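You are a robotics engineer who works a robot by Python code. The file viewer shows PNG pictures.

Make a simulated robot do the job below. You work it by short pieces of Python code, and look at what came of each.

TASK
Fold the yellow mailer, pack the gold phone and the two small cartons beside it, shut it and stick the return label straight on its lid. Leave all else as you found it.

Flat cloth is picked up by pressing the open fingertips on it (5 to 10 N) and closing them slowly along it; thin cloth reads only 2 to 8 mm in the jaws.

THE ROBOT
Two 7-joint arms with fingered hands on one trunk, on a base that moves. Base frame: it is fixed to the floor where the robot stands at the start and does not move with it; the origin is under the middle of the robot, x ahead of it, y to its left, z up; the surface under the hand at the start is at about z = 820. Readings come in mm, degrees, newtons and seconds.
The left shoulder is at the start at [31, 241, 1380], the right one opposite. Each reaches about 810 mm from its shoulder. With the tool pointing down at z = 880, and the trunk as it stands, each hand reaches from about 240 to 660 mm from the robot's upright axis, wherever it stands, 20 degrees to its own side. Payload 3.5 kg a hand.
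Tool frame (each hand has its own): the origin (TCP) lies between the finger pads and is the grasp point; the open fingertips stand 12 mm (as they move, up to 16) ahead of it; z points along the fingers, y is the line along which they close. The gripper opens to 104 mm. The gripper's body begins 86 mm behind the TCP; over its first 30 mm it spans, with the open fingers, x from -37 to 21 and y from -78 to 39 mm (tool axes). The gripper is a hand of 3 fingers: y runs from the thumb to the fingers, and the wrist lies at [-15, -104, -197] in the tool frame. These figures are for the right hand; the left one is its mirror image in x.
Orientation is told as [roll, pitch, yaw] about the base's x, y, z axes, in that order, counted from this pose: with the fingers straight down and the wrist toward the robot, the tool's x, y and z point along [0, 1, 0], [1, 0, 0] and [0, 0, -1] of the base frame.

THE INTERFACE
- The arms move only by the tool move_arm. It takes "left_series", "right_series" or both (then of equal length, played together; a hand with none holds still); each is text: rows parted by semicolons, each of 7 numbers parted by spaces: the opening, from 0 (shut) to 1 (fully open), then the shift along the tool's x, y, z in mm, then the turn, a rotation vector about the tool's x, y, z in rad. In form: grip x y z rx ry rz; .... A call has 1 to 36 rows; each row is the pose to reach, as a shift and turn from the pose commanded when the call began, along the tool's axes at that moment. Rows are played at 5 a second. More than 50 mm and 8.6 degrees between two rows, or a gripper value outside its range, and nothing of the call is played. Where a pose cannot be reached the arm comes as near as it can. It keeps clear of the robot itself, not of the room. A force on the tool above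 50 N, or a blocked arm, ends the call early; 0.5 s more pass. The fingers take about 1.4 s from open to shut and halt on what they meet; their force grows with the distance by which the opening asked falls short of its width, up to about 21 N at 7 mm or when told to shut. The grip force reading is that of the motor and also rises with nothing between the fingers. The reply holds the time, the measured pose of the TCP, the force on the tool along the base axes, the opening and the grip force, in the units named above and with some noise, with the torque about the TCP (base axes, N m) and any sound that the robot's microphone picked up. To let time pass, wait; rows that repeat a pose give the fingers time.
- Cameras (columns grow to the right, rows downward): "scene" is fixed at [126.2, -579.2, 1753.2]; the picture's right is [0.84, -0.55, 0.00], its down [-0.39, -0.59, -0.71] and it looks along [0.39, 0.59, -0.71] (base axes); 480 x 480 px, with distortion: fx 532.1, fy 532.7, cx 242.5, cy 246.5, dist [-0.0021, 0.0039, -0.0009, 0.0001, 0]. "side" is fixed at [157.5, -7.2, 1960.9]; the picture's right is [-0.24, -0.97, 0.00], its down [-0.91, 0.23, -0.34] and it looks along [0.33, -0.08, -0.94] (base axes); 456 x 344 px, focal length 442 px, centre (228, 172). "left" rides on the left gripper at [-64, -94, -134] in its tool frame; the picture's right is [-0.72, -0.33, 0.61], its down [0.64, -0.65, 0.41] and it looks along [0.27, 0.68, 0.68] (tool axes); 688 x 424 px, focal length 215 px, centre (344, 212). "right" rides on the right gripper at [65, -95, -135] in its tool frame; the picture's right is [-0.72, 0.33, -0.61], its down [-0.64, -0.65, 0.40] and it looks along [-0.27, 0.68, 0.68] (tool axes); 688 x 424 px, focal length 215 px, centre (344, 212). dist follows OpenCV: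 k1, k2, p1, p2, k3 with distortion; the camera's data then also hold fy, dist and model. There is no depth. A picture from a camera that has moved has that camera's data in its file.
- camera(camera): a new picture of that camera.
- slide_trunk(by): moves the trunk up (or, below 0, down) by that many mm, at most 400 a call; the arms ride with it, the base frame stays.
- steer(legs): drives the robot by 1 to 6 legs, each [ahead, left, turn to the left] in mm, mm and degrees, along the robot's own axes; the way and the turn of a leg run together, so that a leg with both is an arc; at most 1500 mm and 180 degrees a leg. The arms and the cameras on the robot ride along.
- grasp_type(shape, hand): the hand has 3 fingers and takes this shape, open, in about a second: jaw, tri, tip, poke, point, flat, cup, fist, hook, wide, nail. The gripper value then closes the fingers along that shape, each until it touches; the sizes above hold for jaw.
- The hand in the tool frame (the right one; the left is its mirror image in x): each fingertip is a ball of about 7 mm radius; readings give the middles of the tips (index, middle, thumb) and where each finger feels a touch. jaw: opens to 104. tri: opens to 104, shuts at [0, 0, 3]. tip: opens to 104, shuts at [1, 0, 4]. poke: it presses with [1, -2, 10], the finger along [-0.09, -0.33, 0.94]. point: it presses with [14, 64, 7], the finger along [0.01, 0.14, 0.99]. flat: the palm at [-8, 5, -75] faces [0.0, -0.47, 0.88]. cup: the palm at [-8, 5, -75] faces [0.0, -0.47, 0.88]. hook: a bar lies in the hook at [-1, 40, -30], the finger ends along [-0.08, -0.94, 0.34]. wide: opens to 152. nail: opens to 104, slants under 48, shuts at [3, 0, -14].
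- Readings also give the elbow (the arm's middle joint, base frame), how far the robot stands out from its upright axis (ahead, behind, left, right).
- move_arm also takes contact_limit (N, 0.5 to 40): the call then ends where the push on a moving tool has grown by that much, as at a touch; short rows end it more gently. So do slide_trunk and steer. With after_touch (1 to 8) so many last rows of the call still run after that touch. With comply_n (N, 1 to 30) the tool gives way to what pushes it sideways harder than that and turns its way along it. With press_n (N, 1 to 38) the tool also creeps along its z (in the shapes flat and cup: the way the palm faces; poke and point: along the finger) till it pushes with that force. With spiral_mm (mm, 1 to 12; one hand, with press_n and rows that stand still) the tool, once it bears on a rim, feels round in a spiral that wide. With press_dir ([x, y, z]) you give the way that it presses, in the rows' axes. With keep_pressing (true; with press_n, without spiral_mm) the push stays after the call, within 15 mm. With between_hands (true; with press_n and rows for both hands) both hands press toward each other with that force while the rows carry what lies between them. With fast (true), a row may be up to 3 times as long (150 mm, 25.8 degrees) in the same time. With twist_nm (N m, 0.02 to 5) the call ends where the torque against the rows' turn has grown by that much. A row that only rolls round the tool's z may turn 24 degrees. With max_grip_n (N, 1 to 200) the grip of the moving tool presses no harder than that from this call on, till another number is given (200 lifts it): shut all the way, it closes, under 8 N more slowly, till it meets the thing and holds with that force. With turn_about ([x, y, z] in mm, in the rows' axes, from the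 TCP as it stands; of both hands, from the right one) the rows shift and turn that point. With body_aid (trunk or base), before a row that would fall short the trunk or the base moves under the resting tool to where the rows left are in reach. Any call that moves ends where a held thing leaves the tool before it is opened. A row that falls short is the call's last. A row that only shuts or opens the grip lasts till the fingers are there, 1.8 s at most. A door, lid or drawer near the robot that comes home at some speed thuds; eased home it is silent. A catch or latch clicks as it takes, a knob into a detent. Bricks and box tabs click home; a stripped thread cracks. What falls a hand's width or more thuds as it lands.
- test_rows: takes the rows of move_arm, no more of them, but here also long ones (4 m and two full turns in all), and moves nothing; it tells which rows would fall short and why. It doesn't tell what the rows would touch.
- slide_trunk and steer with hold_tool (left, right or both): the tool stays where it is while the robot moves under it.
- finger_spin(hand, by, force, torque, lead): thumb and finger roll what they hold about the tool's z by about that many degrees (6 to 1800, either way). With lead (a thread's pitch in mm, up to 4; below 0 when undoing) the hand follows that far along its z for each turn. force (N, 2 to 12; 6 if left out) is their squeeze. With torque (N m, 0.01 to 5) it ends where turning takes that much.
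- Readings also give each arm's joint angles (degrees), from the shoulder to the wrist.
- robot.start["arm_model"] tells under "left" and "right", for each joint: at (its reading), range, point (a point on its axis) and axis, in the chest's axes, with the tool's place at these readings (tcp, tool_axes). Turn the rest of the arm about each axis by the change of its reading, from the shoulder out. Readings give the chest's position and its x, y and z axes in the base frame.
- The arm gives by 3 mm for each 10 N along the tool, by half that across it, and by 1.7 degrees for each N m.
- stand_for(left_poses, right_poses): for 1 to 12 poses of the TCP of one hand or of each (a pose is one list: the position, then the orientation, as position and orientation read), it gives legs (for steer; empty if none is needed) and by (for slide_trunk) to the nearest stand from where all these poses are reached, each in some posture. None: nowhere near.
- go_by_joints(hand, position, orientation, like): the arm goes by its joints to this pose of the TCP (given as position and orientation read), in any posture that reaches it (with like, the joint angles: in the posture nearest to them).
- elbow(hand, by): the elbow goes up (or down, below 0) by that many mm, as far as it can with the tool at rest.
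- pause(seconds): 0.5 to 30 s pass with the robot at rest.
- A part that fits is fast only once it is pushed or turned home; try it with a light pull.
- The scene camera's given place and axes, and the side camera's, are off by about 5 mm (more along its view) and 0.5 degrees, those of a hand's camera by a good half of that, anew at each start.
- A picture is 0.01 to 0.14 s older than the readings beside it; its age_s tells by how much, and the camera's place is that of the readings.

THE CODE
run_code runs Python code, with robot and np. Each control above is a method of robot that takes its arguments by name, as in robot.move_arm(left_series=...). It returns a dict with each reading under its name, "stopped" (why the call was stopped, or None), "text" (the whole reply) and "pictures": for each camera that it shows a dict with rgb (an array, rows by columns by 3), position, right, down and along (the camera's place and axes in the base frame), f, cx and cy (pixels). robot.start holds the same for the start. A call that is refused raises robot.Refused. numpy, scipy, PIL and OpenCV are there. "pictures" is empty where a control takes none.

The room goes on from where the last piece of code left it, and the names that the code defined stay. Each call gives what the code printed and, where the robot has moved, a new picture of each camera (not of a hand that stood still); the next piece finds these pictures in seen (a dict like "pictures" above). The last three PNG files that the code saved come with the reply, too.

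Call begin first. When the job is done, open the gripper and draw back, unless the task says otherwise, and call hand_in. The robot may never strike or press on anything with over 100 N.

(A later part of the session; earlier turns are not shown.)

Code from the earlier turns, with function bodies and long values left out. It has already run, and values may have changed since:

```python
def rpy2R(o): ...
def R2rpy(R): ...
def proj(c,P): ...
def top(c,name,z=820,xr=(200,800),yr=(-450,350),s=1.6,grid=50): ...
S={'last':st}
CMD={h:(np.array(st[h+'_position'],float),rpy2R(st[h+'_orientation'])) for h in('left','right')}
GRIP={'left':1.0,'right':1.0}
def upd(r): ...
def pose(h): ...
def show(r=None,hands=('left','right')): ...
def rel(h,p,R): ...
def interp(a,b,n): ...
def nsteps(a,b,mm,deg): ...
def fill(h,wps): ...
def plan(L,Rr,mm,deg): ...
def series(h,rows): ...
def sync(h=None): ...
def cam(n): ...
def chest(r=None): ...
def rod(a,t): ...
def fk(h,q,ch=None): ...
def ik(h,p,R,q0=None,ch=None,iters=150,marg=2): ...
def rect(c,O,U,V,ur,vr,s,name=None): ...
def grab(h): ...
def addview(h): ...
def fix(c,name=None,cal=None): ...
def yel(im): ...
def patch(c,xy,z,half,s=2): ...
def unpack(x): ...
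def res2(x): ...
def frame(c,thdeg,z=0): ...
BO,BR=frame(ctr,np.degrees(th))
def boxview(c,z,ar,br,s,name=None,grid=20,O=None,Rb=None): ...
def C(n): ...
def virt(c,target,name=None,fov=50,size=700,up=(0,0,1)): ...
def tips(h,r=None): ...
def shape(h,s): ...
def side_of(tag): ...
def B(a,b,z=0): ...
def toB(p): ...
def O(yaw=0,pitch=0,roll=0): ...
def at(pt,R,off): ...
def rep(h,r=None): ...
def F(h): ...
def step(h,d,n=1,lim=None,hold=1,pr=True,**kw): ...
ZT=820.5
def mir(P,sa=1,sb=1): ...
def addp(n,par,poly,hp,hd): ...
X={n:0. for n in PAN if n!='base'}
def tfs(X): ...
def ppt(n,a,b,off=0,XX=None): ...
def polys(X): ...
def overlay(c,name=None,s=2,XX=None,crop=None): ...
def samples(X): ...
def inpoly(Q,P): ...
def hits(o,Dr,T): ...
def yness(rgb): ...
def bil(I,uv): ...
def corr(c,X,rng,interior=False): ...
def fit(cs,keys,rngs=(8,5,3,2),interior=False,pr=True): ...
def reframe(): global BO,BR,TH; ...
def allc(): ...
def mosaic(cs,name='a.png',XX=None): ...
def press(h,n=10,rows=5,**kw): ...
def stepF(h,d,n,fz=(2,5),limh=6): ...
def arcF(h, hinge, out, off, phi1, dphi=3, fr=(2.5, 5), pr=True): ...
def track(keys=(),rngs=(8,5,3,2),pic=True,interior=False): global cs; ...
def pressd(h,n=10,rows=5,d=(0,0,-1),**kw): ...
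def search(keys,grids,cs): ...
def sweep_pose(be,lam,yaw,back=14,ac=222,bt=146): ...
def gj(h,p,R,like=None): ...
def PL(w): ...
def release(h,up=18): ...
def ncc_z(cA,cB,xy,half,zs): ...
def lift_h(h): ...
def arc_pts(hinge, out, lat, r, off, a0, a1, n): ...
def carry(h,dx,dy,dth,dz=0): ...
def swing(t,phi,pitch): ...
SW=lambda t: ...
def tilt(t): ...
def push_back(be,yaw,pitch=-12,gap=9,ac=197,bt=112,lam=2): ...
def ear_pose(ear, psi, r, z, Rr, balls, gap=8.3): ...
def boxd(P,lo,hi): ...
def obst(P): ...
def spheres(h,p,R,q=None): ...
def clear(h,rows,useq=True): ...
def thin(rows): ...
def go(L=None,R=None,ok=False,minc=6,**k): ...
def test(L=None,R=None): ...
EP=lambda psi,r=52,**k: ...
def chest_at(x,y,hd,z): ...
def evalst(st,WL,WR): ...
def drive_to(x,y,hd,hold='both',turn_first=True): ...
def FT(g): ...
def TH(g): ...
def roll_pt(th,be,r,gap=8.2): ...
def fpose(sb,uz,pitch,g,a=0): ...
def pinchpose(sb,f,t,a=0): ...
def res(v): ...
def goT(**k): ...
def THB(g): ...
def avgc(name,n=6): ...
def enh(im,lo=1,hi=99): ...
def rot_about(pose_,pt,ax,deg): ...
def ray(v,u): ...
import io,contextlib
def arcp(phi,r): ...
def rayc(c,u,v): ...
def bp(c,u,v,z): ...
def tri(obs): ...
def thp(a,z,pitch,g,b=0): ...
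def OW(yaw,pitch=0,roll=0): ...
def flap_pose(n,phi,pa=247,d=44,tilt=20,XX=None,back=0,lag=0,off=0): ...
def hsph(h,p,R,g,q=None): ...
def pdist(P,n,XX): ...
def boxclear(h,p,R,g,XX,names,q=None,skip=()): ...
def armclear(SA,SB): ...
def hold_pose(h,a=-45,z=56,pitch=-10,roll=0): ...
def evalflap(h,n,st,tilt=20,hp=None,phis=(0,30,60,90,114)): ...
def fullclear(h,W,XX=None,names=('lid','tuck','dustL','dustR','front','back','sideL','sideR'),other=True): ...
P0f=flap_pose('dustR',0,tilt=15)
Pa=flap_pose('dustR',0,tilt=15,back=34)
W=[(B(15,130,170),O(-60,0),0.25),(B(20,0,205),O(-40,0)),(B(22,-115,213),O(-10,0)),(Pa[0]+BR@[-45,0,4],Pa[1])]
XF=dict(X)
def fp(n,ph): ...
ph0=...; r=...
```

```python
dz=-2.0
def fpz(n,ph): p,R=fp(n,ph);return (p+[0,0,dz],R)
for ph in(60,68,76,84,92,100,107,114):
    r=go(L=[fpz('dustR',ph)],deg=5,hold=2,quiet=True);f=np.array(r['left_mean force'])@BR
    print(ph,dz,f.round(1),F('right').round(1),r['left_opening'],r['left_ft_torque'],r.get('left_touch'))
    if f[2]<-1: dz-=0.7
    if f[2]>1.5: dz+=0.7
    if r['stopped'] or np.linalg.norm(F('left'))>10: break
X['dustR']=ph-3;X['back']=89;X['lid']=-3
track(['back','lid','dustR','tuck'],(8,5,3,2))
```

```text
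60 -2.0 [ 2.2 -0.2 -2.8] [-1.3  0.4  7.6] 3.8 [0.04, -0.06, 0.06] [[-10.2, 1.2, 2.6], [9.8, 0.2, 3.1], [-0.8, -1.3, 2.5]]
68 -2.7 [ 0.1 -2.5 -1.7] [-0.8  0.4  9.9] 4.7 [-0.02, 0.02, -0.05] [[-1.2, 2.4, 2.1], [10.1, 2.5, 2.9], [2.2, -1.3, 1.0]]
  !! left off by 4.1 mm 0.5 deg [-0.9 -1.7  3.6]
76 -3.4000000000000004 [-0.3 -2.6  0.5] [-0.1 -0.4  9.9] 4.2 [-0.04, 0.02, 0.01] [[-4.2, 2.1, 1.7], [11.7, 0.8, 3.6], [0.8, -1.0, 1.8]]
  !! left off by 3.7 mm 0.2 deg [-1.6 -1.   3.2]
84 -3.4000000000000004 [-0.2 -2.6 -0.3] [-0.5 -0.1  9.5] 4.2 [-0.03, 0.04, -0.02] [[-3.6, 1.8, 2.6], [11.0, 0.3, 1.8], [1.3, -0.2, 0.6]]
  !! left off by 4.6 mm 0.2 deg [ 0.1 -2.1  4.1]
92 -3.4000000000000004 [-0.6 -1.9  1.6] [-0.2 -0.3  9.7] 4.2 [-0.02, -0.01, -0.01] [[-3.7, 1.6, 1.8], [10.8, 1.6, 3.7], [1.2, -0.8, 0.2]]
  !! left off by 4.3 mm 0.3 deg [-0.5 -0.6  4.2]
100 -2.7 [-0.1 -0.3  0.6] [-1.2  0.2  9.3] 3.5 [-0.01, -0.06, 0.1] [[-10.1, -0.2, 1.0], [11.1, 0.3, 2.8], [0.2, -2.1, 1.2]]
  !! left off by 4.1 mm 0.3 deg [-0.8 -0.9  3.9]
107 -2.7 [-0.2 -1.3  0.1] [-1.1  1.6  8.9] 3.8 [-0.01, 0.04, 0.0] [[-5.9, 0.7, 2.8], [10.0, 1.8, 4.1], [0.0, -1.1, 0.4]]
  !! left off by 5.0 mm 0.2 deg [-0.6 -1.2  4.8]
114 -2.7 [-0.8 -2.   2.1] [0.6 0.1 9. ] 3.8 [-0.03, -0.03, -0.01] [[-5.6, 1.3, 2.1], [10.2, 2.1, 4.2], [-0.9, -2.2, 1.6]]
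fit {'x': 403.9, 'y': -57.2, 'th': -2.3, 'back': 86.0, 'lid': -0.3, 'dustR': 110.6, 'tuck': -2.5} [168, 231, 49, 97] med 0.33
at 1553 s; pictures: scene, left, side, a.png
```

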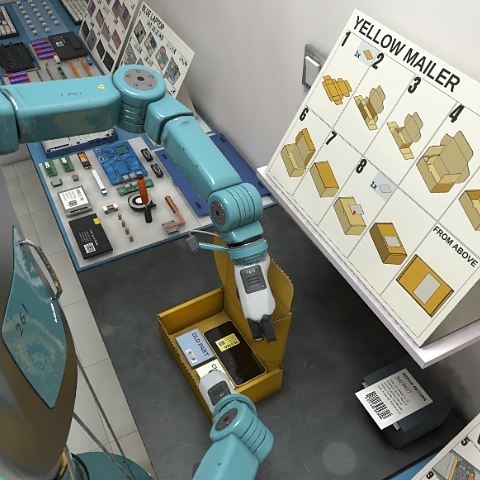

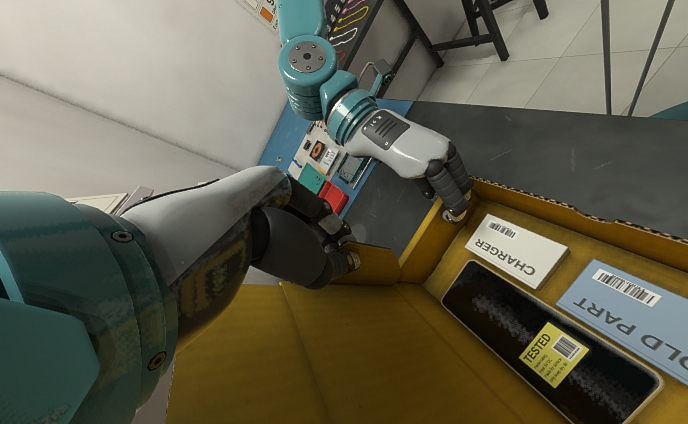

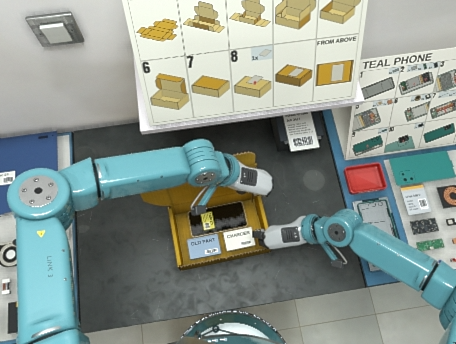

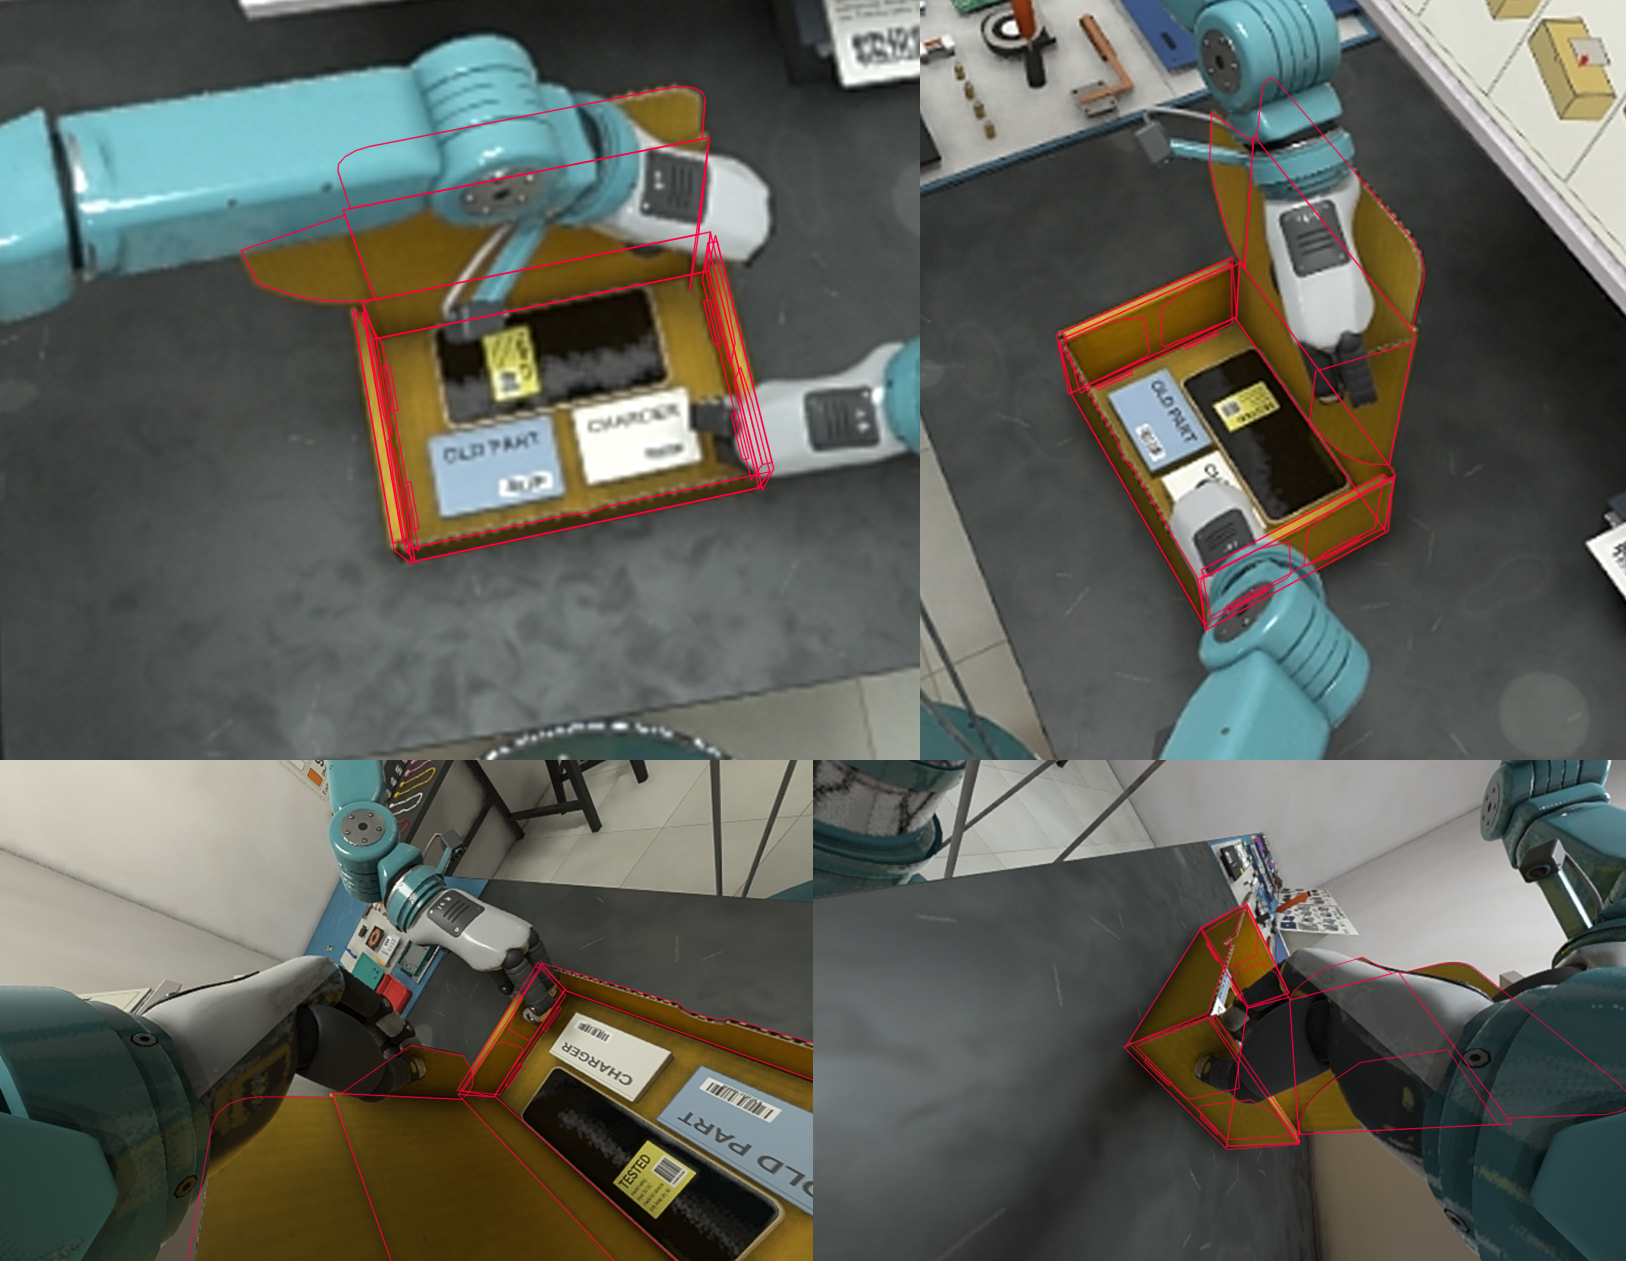

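```python
r=go(L=[(fp('dustR',116)[0]+[0,0,-2],fp('dustR',116)[1])],quiet=True)
for i in range(3):
    r=upd(robot.pause(seconds=8));print(np.round(np.array(r['left_mean force'])@BR,2),r['left_ft_torque'])
dz=-2
r=go(L=[fpz('dustR',105),fpz('dustR',94)],deg=5,hold=1,quiet=True);print(r['left_mean force'])
r=go(L=[(None,None,0.25)],hold=4,quiet=True);rep('left')
X['dustR']=90
track(['back','lid','dustR','tuck'],(8,5,3,2))
```

```text
!! left off by 3.3 mm 0.2 deg [-0.9 -1.6  2.7]
[ 0.1 -2.  -0.3] [-0.02, -0.01, -0.01]
[-0.1 -2.1  0.1] [-0.03, 0.02, -0.05]
[-0.1 -2.2  0. ] [0.03, 0.04, -0.05]
  !! left off by 4.0 mm 0.3 deg [ 0.4 -1.5  3.7]
Traceback (most recent call last):
  File "code186", line 6, in <module>
    r=go(L=[fpz('dustR',105),fpz('dustR',94)],deg=5,hold=1,quiet=True);print(r['left_mean force'])
                                                                             ~^^^^^^^^^^^^^^^^^^^
KeyError: 'left_mean force'
at 1579 s; pictures: scene, left, side
```

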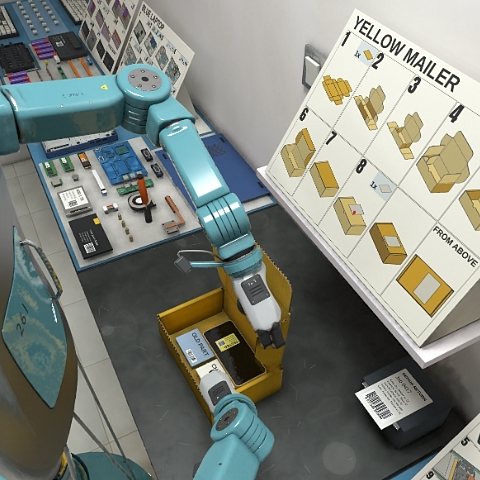

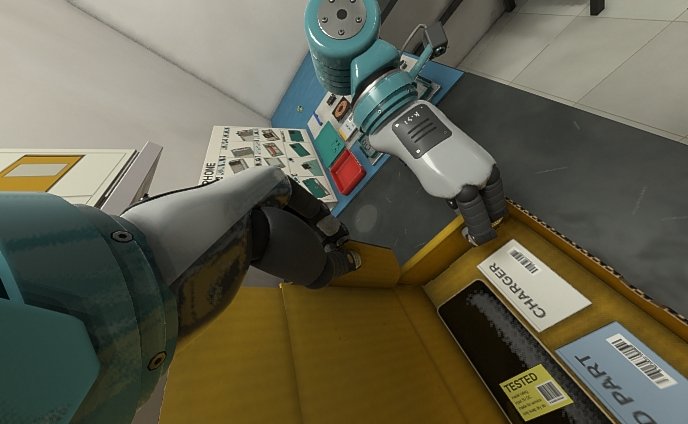

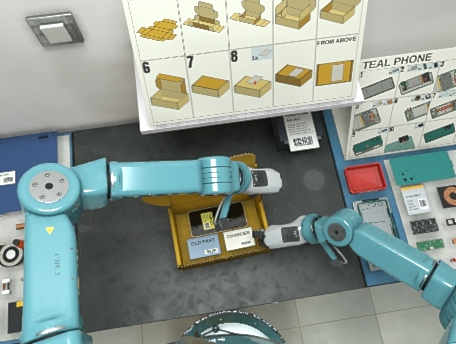

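```python
r=go(L=[(None,None,0.3)],hold=4,quiet=True);rep('left')
X['dustR']=88
track(['back','lid','dustR','tuck'],(8,5,3,2))
```

```text
left tcp [  41.  -102.6  180.7] tips [[34.9, -124.9, 175.8], [52.1, -125.3, 179.3], [42.0, -78.0, 177.1]] F [-0.4  0.6 -0.2] op 29.0 {'left_mean force': [-0.09, -0.11, 0.23]}
fit {'x': 403.9, 'y': -56.9, 'th': -2.4, 'back': 87.6, 'lid': -2.3, 'dustR': 88.4, 'tuck': -0.4} [170, 214, 52, 113] med 0.33
at 1581 s; pictures: scene, left, side, a.png
```

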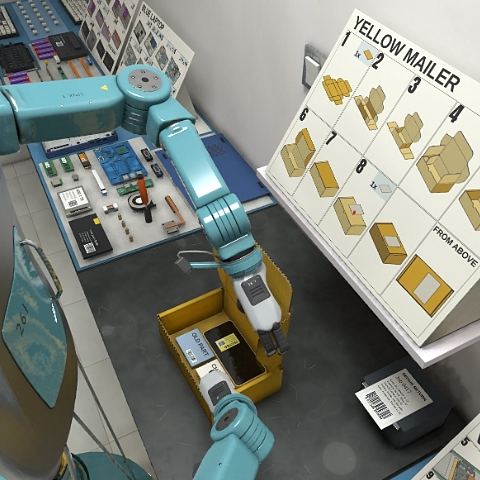

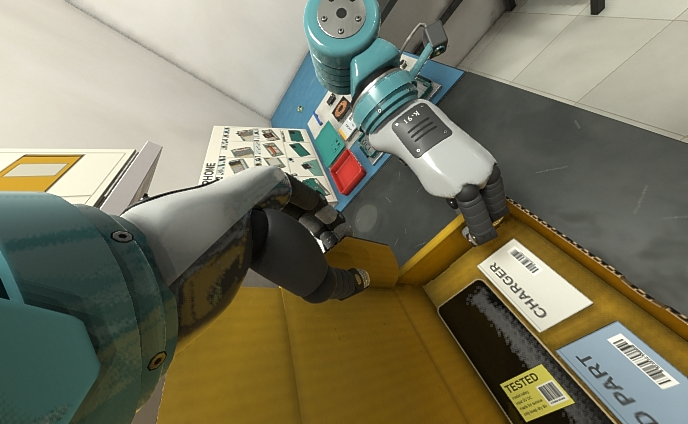

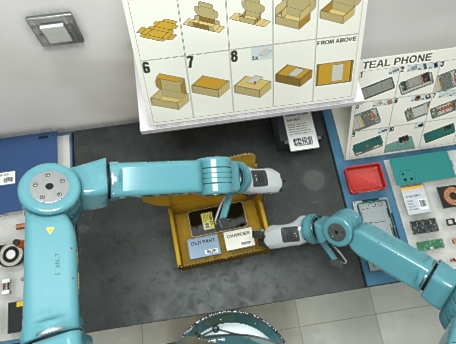

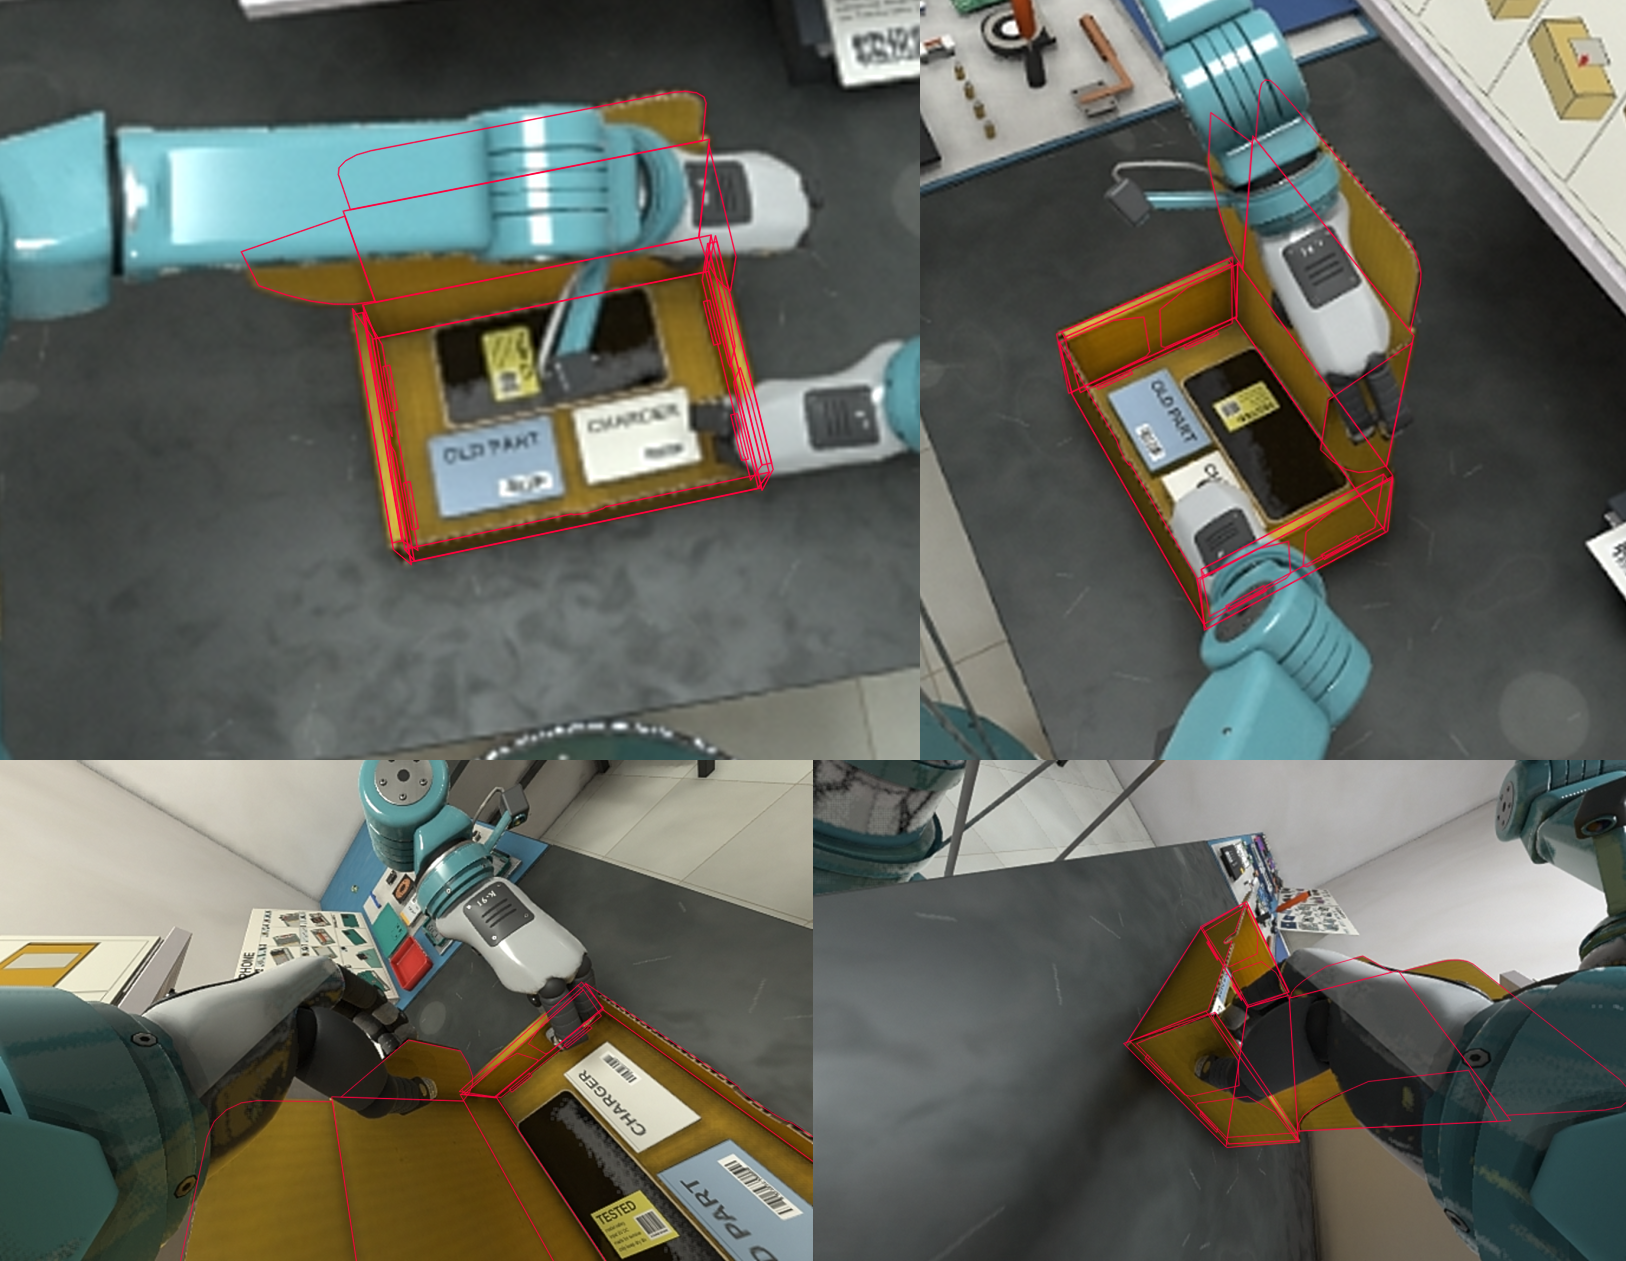

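```python
r=go(L=[(None,None,0.1),(None,None,0.0)],hold=4,quiet=True)
def fp2(n,ph): 
    p,R=flap_pose(n,ph,tilt=15,lag=max(0,(ph-80)*0.25),XX=XF);return (p+[0,0,-2],R)
r=go(L=[fp2('dustR',ph) for ph in(102,110,116,121)],deg=5,hold=2,quiet=True);rep('left')
r=upd(robot.pause(seconds=15));print(np.round(np.array(r['left_mean force'])@BR,2))
r=go(L=[fp2('dustR',ph) for ph in(110,97)],deg=5,hold=1,quiet=True)
r=go(L=[(None,None,0.3)],hold=4,quiet=True)
p,R=CMD['left']
r=go(L=[(p+BR@[-40,0,12],),(p+BR@[-55,0,35],)],mm=10,quiet=True)
W=[(B(0,0,210),O(-80,0)),(B(-10,130,170),O(-85,0))]
X['dustR']=92
fullclear('left',W);test(L=W)
```

```text
left tcp [ 45.8 -82.2 179.6] tips [[38.3, -84.0, 175.3], [55.3, -92.4, 178.1], [49.3, -75.3, 176.2]] F [-0.8 -1.4  0.7] op 0.0 {'left_mean force': [-0.59, -2.33, 0.44], 'left_touch': [[-7.4, 0.4, 4.7], [12.7, 1.5, 4.1], [-1.3, -2.0, 2.1]]}
[-0.4 -2.7  0.7]
  !! left off by 3.7 mm 0.2 deg [-0.9 -2.9  2.1]
left 21 {'dustR': (24, 'fing0.00', 1)}
left clearance (102.9, 'board', 'cuff', 4)
['every row is in reach']
at 1607 s; pictures: scene, left, side
```

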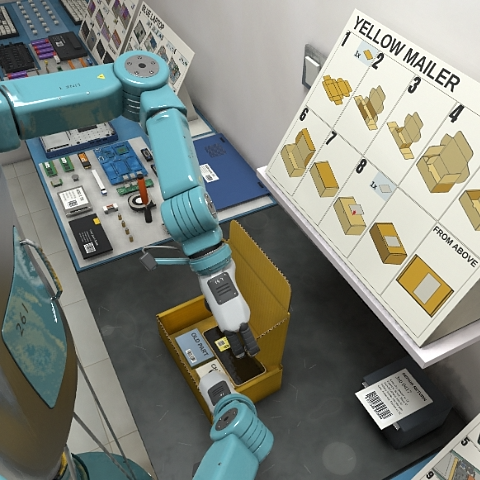

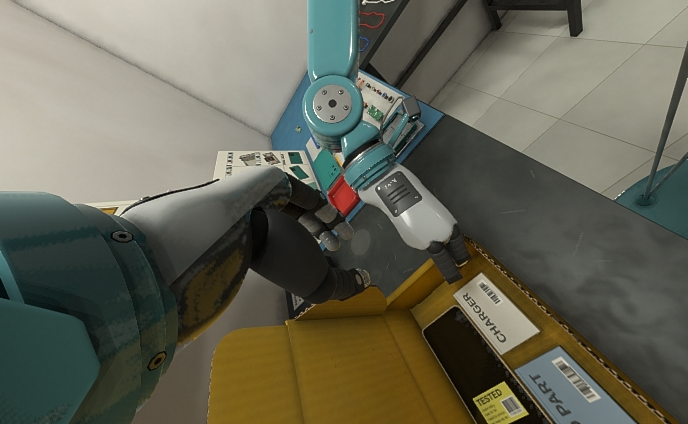

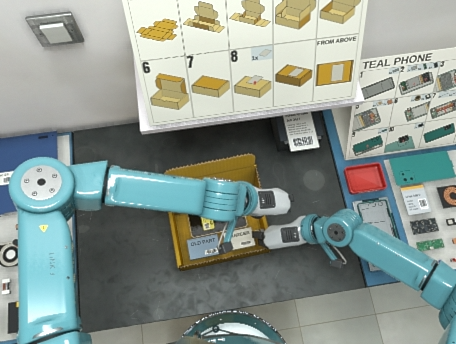

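```python
r=go(L=W,mm=22,quiet=True)
sync('right')
r=go(R=[(CMD['right'][0]+[0,0,2],)],hold=1,quiet=True)
r=go(R=[(None,None,0.3)],hold=3,quiet=True)
r=go(R=[(CMD['right'][0]+BR@[-6,-4,45],),(B(-50,-130,140),O(70,0))],mm=12,quiet=True)
track(['front','back','lid','dustR','tuck'],(8,5,3,2));reframe()
HL=hold_pose('left',a=-42,z=52,roll=18);print(toB(HL[0]+HL[1]@[15,-104,-197]))
x0,y0,h0=S['last']['robot x, y, heading'];z0=chest()[0][2]
for hd in(0,8): evalflap('right','dustL',(x0,y0,hd,z0),tilt=15,hp=HL)
```

```text
!! left off by 3.4 mm 0.5 deg [-2.  -1.2  2.4]
  !! right off by 4.0 mm 0.5 deg [ 1.4 -1.8 -3.2]
fit {'x': 403.7, 'y': -55.9, 'th': -1.9, 'front': 86.9, 'back': 86.7, 'lid': -0.1, 'dustR': 91.4, 'tuck': -1.7} [222, 223, 161, 204] med 0.32
[-89.7 247.3 226.4]
hold [  63.   42. -108.  107.   37.  -14.   -5.] 0
0 [ 66. -15. -78.  62.  21. -96.  66.] 0 0 (61, 'shelf') (35, 'cam', 'wrist') {'lid': (26, 'fing0.00'), 'tuck': (41, 'fing0.25')} {'dustL': (103, 'fing0.00')}
30 [ 65.  -1. -80.  86.  26. -85.  49.] 0 0 (86, 'shelf') (27, 'cam', 'wrist') {'lid': (26, 'fing0.00'), 'tuck': (42, 'fing0.25')} {'dustL': (87, 'cuff')}
60 [ 66.  12. -81.  97.  39. -67.  23.] 0 0 (108, 'shelf') (78, 'fing0.25', 'cuff') {'lid': (26, 'fing0.00'), 'tuck': (41, 'fing0.25')} {'dustL': (71, 'palm')}
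90 [ 70.  21. -84.  96.  66. -51. -15.] 0 0 (89, 'board') (71, 'fing0.50', 'cuff') {'lid': (26, 'fing0.00'), 'tuck': (34, 'cuff')} {'dustL': (59, 'palm')}
114 [ 72.  22. -85.  88.  91. -52. -51.] 0 0 (53, 'board') (76, 'fing0.25', 'palm') {'lid': (24, 'fing0.00'), 'tuck': (13, 'cuff')} {'dustL': (68, 'palm')}
hold [  71.   30. -116.  100.   52.   -9.  -15.] 0
0 [  65.   -5.  -76.   74.   22. -103.   71.] 0 0 (61, 'shelf') (35, 'cam', 'wrist') {'lid': (26, 'fing0.00'), 'tuck': (41, 'fing0.25')} {'dustL': (103, 'fing0.00')}
30 [ 64.   9. -79.  95.  26. -90.  54.] 0 0 (86, 'shelf') (27, 'cam', 'wrist') {'lid': (26, 'fing0.00'), 'tuck': (42, 'fing0.25')} {'dustL': (87, 'cuff')}
60 [ 65.  22. -80. 105.  37. -70.  29.] 0 0 (108, 'shelf') (78, 'fing0.25', 'cuff') {'lid': (26, 'fing0.00'), 'tuck': (41, 'fing0.25')} {'dustL': (71, 'palm')}
90 [ 70.  31. -84. 105.  61. -51.  -7.] 0 0 (89, 'board') (71, 'fing0.50', 'cuff') {'lid': (26, 'fing0.00'), 'tuck': (34, 'cuff')} {'dustL': (59, 'palm')}
114 [ 73.  34. -86.  98.  88. -48. -43.] 0 0 (53, 'board') (76, 'fing0.25', 'palm') {'lid': (24, 'fing0.00'), 'tuck': (13, 'cuff')} {'dustL': (68, 'palm')}
at 1615 s; pictures: scene, right, left, side, a.png
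```

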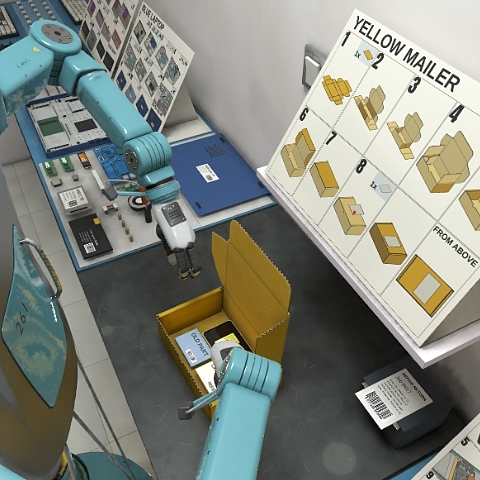

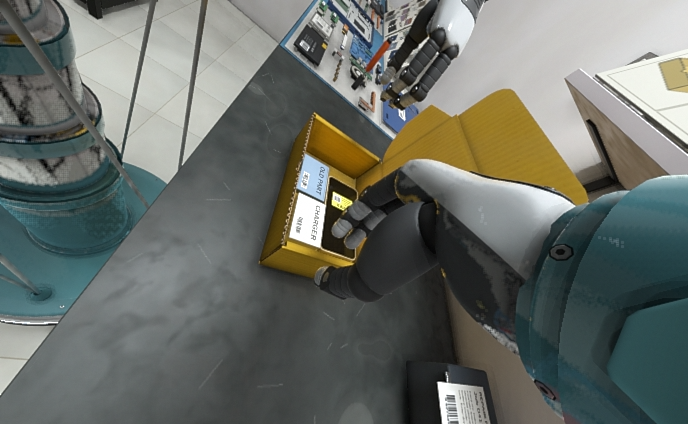

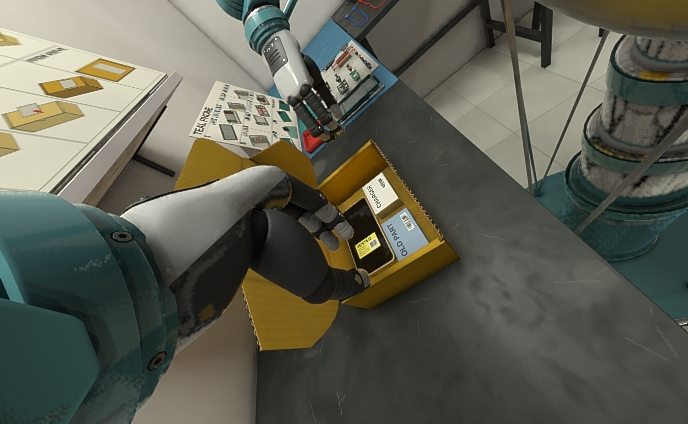

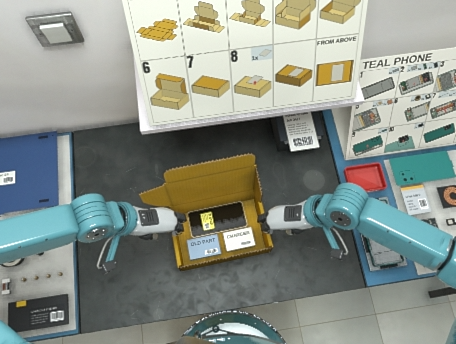

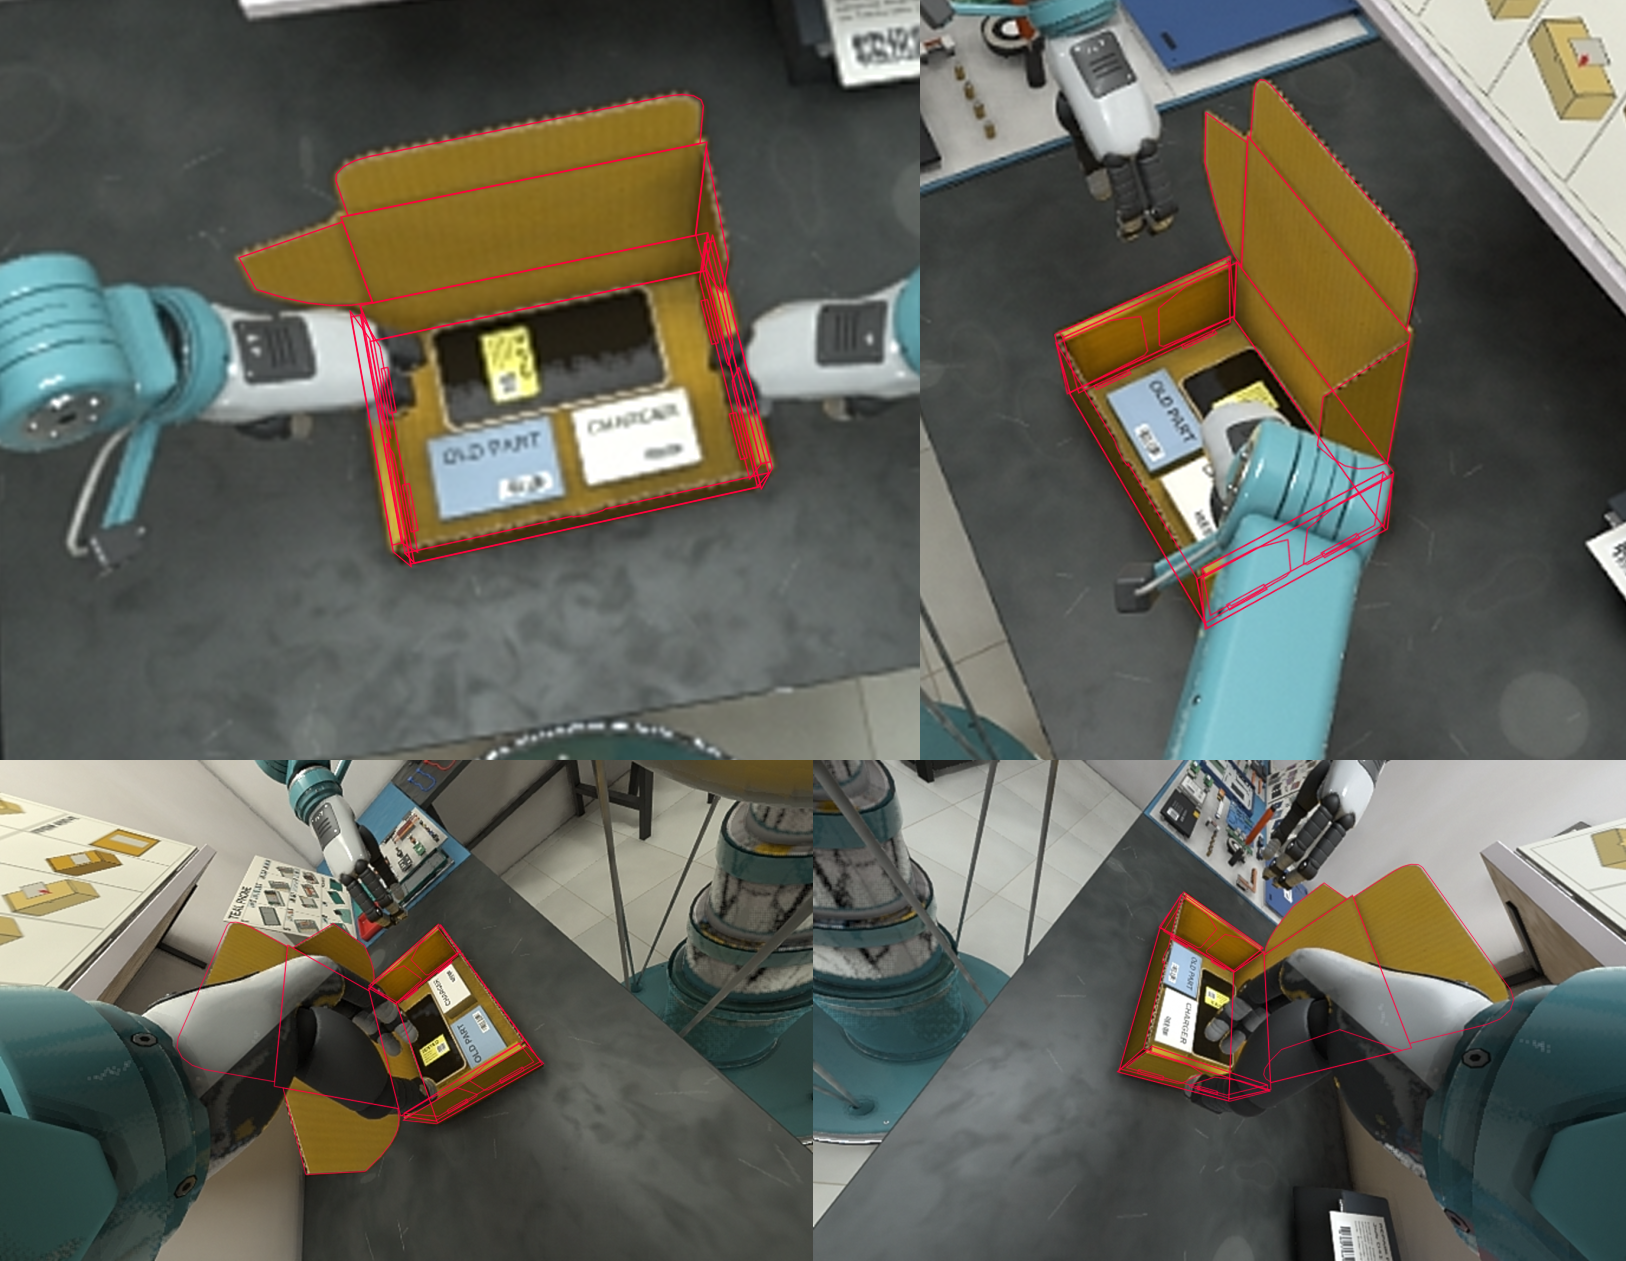

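```python
r=go(L=[(HL[0]+BR@[-3,10,65],HL[1],0.35)],R=[(B(-25,-120,150),O(60,0),0.25)],mm=20,quiet=True)
r=drive_to(x0,y0,4,hold='both');sync()
r=go(L=[(HL[0]+[0,0,35],)],hold=1,quiet=True)
r=go(L=[(HL[0],)],mm=5,contact_limit=2.5,hold=1);rep('left')
if not r['stopped']:
    r=go(L=[(None,None,0.15),(None,None,0.0)],hold=5,max_grip_n=18,quiet=True);rep('left')
    r=pressd('left',9,8)
track(['back','lid'],(4,2),pic=False);reframe()
P0f=flap_pose('dustL',0,tilt=15);Pa=flap_pose('dustL',0,tilt=15,back=34)
W=[(B(-10,-60,200),O(50,0),0.25),(B(20,10,205),O(35,0)),(B(22,115,213),O(10,0)),(Pa[0]+BR@[-45,0,4],Pa[1]),Pa]
fullclear('right',W+[P0f])
test(R=W+[P0f]+[flap_pose('dustL',ph,tilt=15,lag=max(0,(ph-80)*0.25)) for ph in(20,40,60,80,100,120)])
```

```text
!! right off by 5.6 mm 0.4 deg [ 0.3 -1.3 -5.5]
None [5.3, 4.6, 4.1] [23.8, 5.9, 1320.0] []
left [80.1, 40.5, -117.5, 116.1, 39.3, -15.1, 4.3] [250.9, 442.7, 1250.5]
right [52.7, 69.6, -78.1, 126.1, 60.0, -40.6, 5.0] [185.3, -496.3, 1241.8]
t 1623.1 stopped None
  left [365.6, 55.4, 876.6] [18.1, -10.1, -91.6] F [-0.7, 0.5, -0.1] op 35.6 gf 0.0
left tcp [-41.7 110.   56.1] tips [[-45.5, 84.5, 55.7], [-30.2, 85.1, 60.0], [-40.5, 135.8, 49.3]] F [-0.7  0.5 -0.1] op 35.6 {}
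left tcp [-41.5 110.3  56.2] tips [[-46.6, 100.7, 52.8], [-31.1, 99.6, 59.1], [-42.4, 119.4, 52.7]] F [ 0.1 -0.7  1. ] op 12.2 {'left_mean force': [0.05, 0.23, 0.04], 'left_touch': [[-6.0, 4.5, 1.4], [11.2, 6.7, 2.4], [-1.3, -4.7, 1.8]]}
left tcp [-42.6 110.7  55.2] tips [[-47.7, 101.0, 51.8], [-32.2, 100.0, 58.1], [-43.4, 118.6, 52.2]] F [1.6 0.7 9.1] op 12.2 {'left_mean force': [0.75, 0.94, 8.17], 'left_touch': [[-6.7, 4.6, 1.8], [11.2, 5.8, 2.0], [-0.6, -3.8, 2.7]]}
fit {'x': 403.3, 'y': -60.6, 'th': -1.0, 'back': 86.4, 'lid': 0.2} [215, 230, 93, 176] med 0.35
right 34 {'lid': (28, 'fing0.25', 14), 'tuck': (22, 'fing0.50', 18), 'dustL': (7, 'fing0.00', 28), 'dustR': (17, 'fing0.25', 0), 'other': (29, 'cam', 'fore', 26)}
right clearance (45.3, 'board', 'wrist', 23)
['every row is in reach']
at 1628 s; pictures: scene, right, left, side
```

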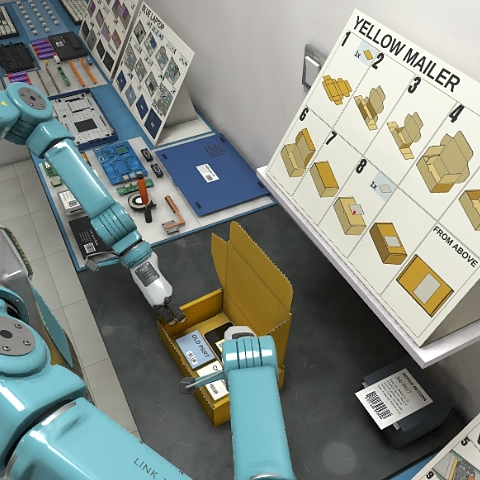

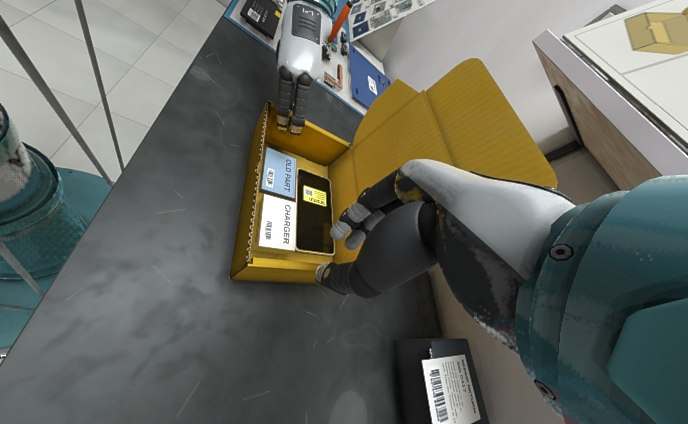

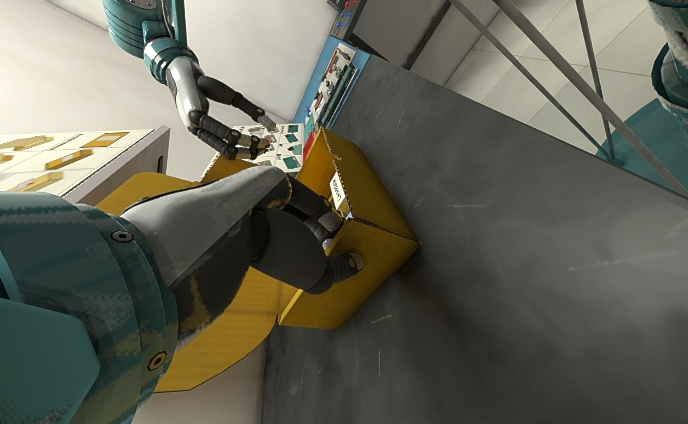

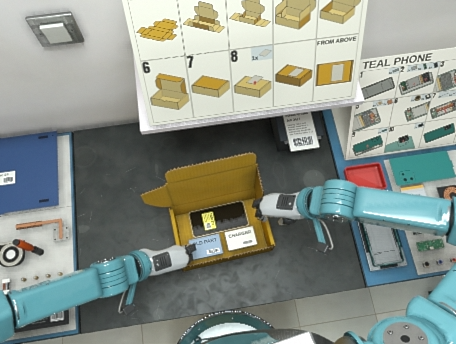

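```python
r=go(R=W[:-1],mm=22,quiet=True)
r=go(R=[Pa],mm=8,hold=1,contact_limit=4,quiet=True);rep('right');print(r['right_joint angles'])
r=go(R=[P0f],mm=6,contact_limit=3,hold=1,quiet=True);rep('right')
if not r['stopped']:
    r=go(R=[(None,None,0.1),(None,None,0.0)],hold=5,max_grip_n=200,quiet=True);rep('right');print(r['right_finger_force'])
virt(C('right'),P0f[0],'b.png',fov=70,size=700);
```

```text
right tcp [ 87.9 157.2 209.5] tips [[107.5, 161.8, 202.2], [107.3, 145.6, 207.6], [66.7, 156.5, 207.9]] F [ 0.1 -0.8  0.7] op 24.7 {}
[78.6, -8.3, -88.7, 71.1, 40.1, -97.4, 77.0]
right tcp [ 85.  148.1 176.9] tips [[104.6, 152.7, 169.6], [104.3, 136.5, 174.9], [63.8, 147.4, 175.3]] F [-0.1 -0.4  0.9] op 24.7 {}
right tcp [ 84.  149.9 177.6] tips [[88.2, 154.2, 172.1], [89.1, 137.1, 177.3], [76.9, 149.1, 176.5]] F [ 1.1  2.5 -0.2] op 0.0 {'right_mean force': [0.08, 0.17, 0.05], 'right_touch': [[5.2, -0.3, 3.6], [-11.8, 1.9, 2.8], [-0.3, -1.8, 1.7]]}
21.2
at 1638 s; pictures: scene, right, side, b.png
```

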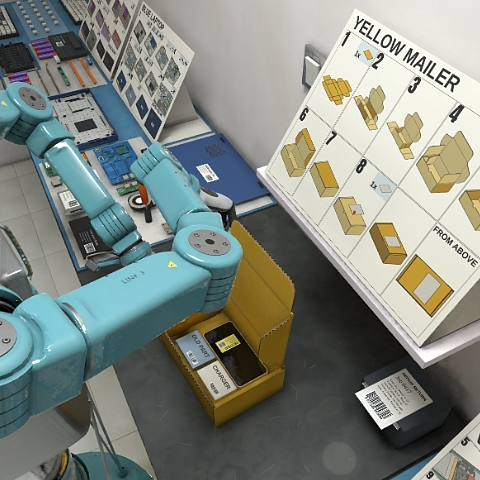

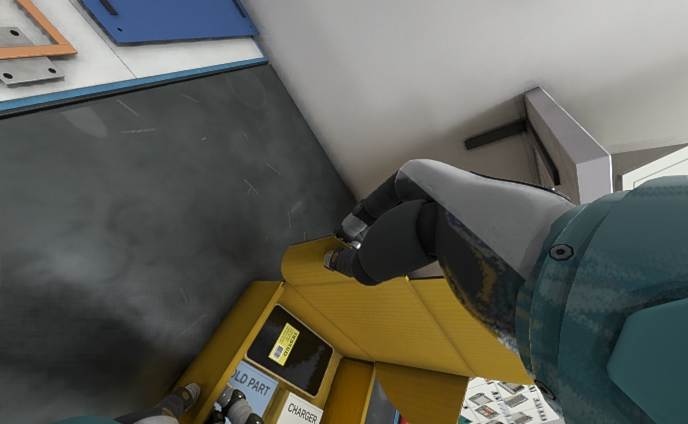

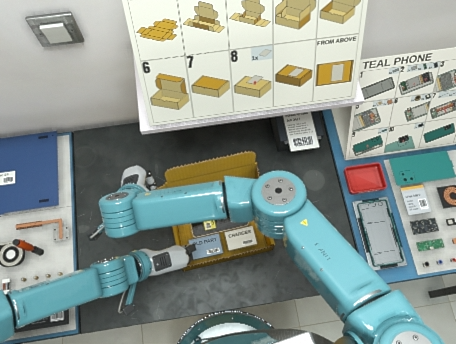

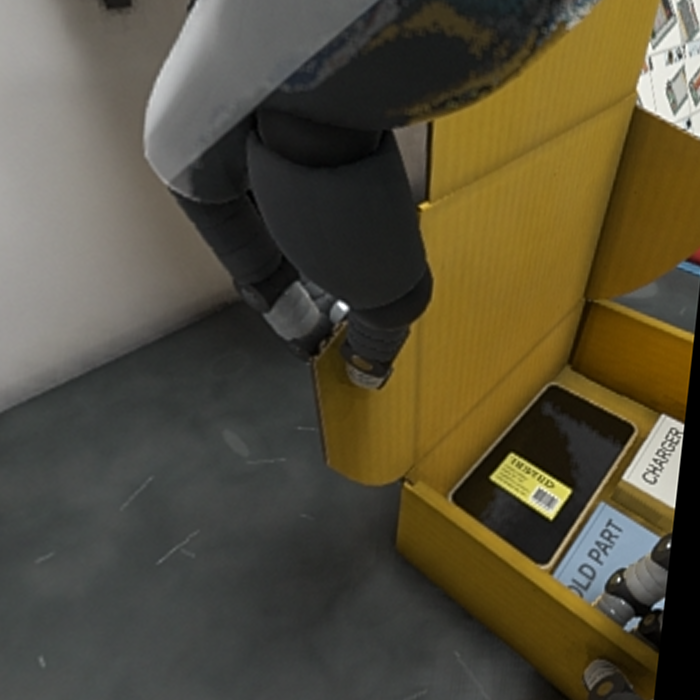

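```python
XF=dict(X);dz=-0.5
def fp3(n,ph): 
    p,R=flap_pose(n,ph,tilt=15,lag=max(0,(ph-80)*0.25),XX=XF);return (p+[0,0,dz],R)
for ph in list(range(10,120,10))+[119]:
    with contextlib.redirect_stdout(io.StringIO()): r=go(R=[fp3('dustL',ph-5),fp3('dustL',ph)],deg=6,hold=2,quiet=True)
    f=np.array(r['right_mean force'])@BR
    print(ph,round(dz,1),f.round(1),F('left').round(1),r['right_opening'],toB(r['right_position']))
    if f[2]<-1: dz-=0.8
    if f[2]>1.5: dz+=0.7
    if r['stopped'] or np.linalg.norm(f)>9: break
X['dustL']=ph-3
track(['back','lid','dustL','tuck'],(8,5,3,2))
```

```text
10 -0.5 [0.5 2.9 0.1] [-0.8 -0.2  8.4] 0.0 [ 75.8 149.5 177.9]
20 -0.5 [0.8 2.5 0.6] [ 0.3 -0.1  8.2] 0.0 [ 69.8 145.9 178.3]
30 -0.5 [ 0.3  2.3 -0.6] [-0.2 -0.3  9. ] 0.0 [ 62.5 143.9 176.6]
40 -0.5 [ 1.   2.7 -2.1] [-0.6 -0.5  8.3] 0.0 [ 55.3 138.9 178.4]
50 -1.3 [ 0.7  2.9 -1. ] [ 0.  -1.   9.4] 0.0 [ 50.4 133.5 177.7]
60 -2.1 [0.5 3.  0. ] [ 0.6 -1.3  7.8] 0.0 [ 44.7 127.3 178.9]
70 -2.1 [0.2 2.8 1. ] [ 1.  -0.2 10. ] 0.0 [ 42.4 119.2 178.7]
80 -2.1 [-0.2  2.3  0.7] [ 1.7 -1.6  9.1] 0.0 [ 41.  110.7 178.6]
90 -2.1 [0.4 3.  0.6] [ 0.5 -1.6  8.3] 0.0 [ 40.4 105.6 178.4]
100 -2.1 [0.4 3.  0.4] [ 1.3 -1.6  8.5] 0.0 [ 40.4  96.7 179.2]
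110 -2.1 [0.2 3.6 0.4] [ 1.  -1.7  9. ] 0.0 [ 42.2  89.2 179.5]
119 -2.1 [-0.2  4.3  1.7] [ 1.5 -0.9  9.8] 0.0 [ 45.6  84.4 179.6]
fit {'x': 402.6, 'y': -62.0, 'th': -1.6, 'back': 85.3, 'lid': 3.4, 'dustL': 121.1, 'tuck': -4.4} [174, 69, 91, 24] med 0.25
at 1650 s; pictures: scene, right, side, a.png
```

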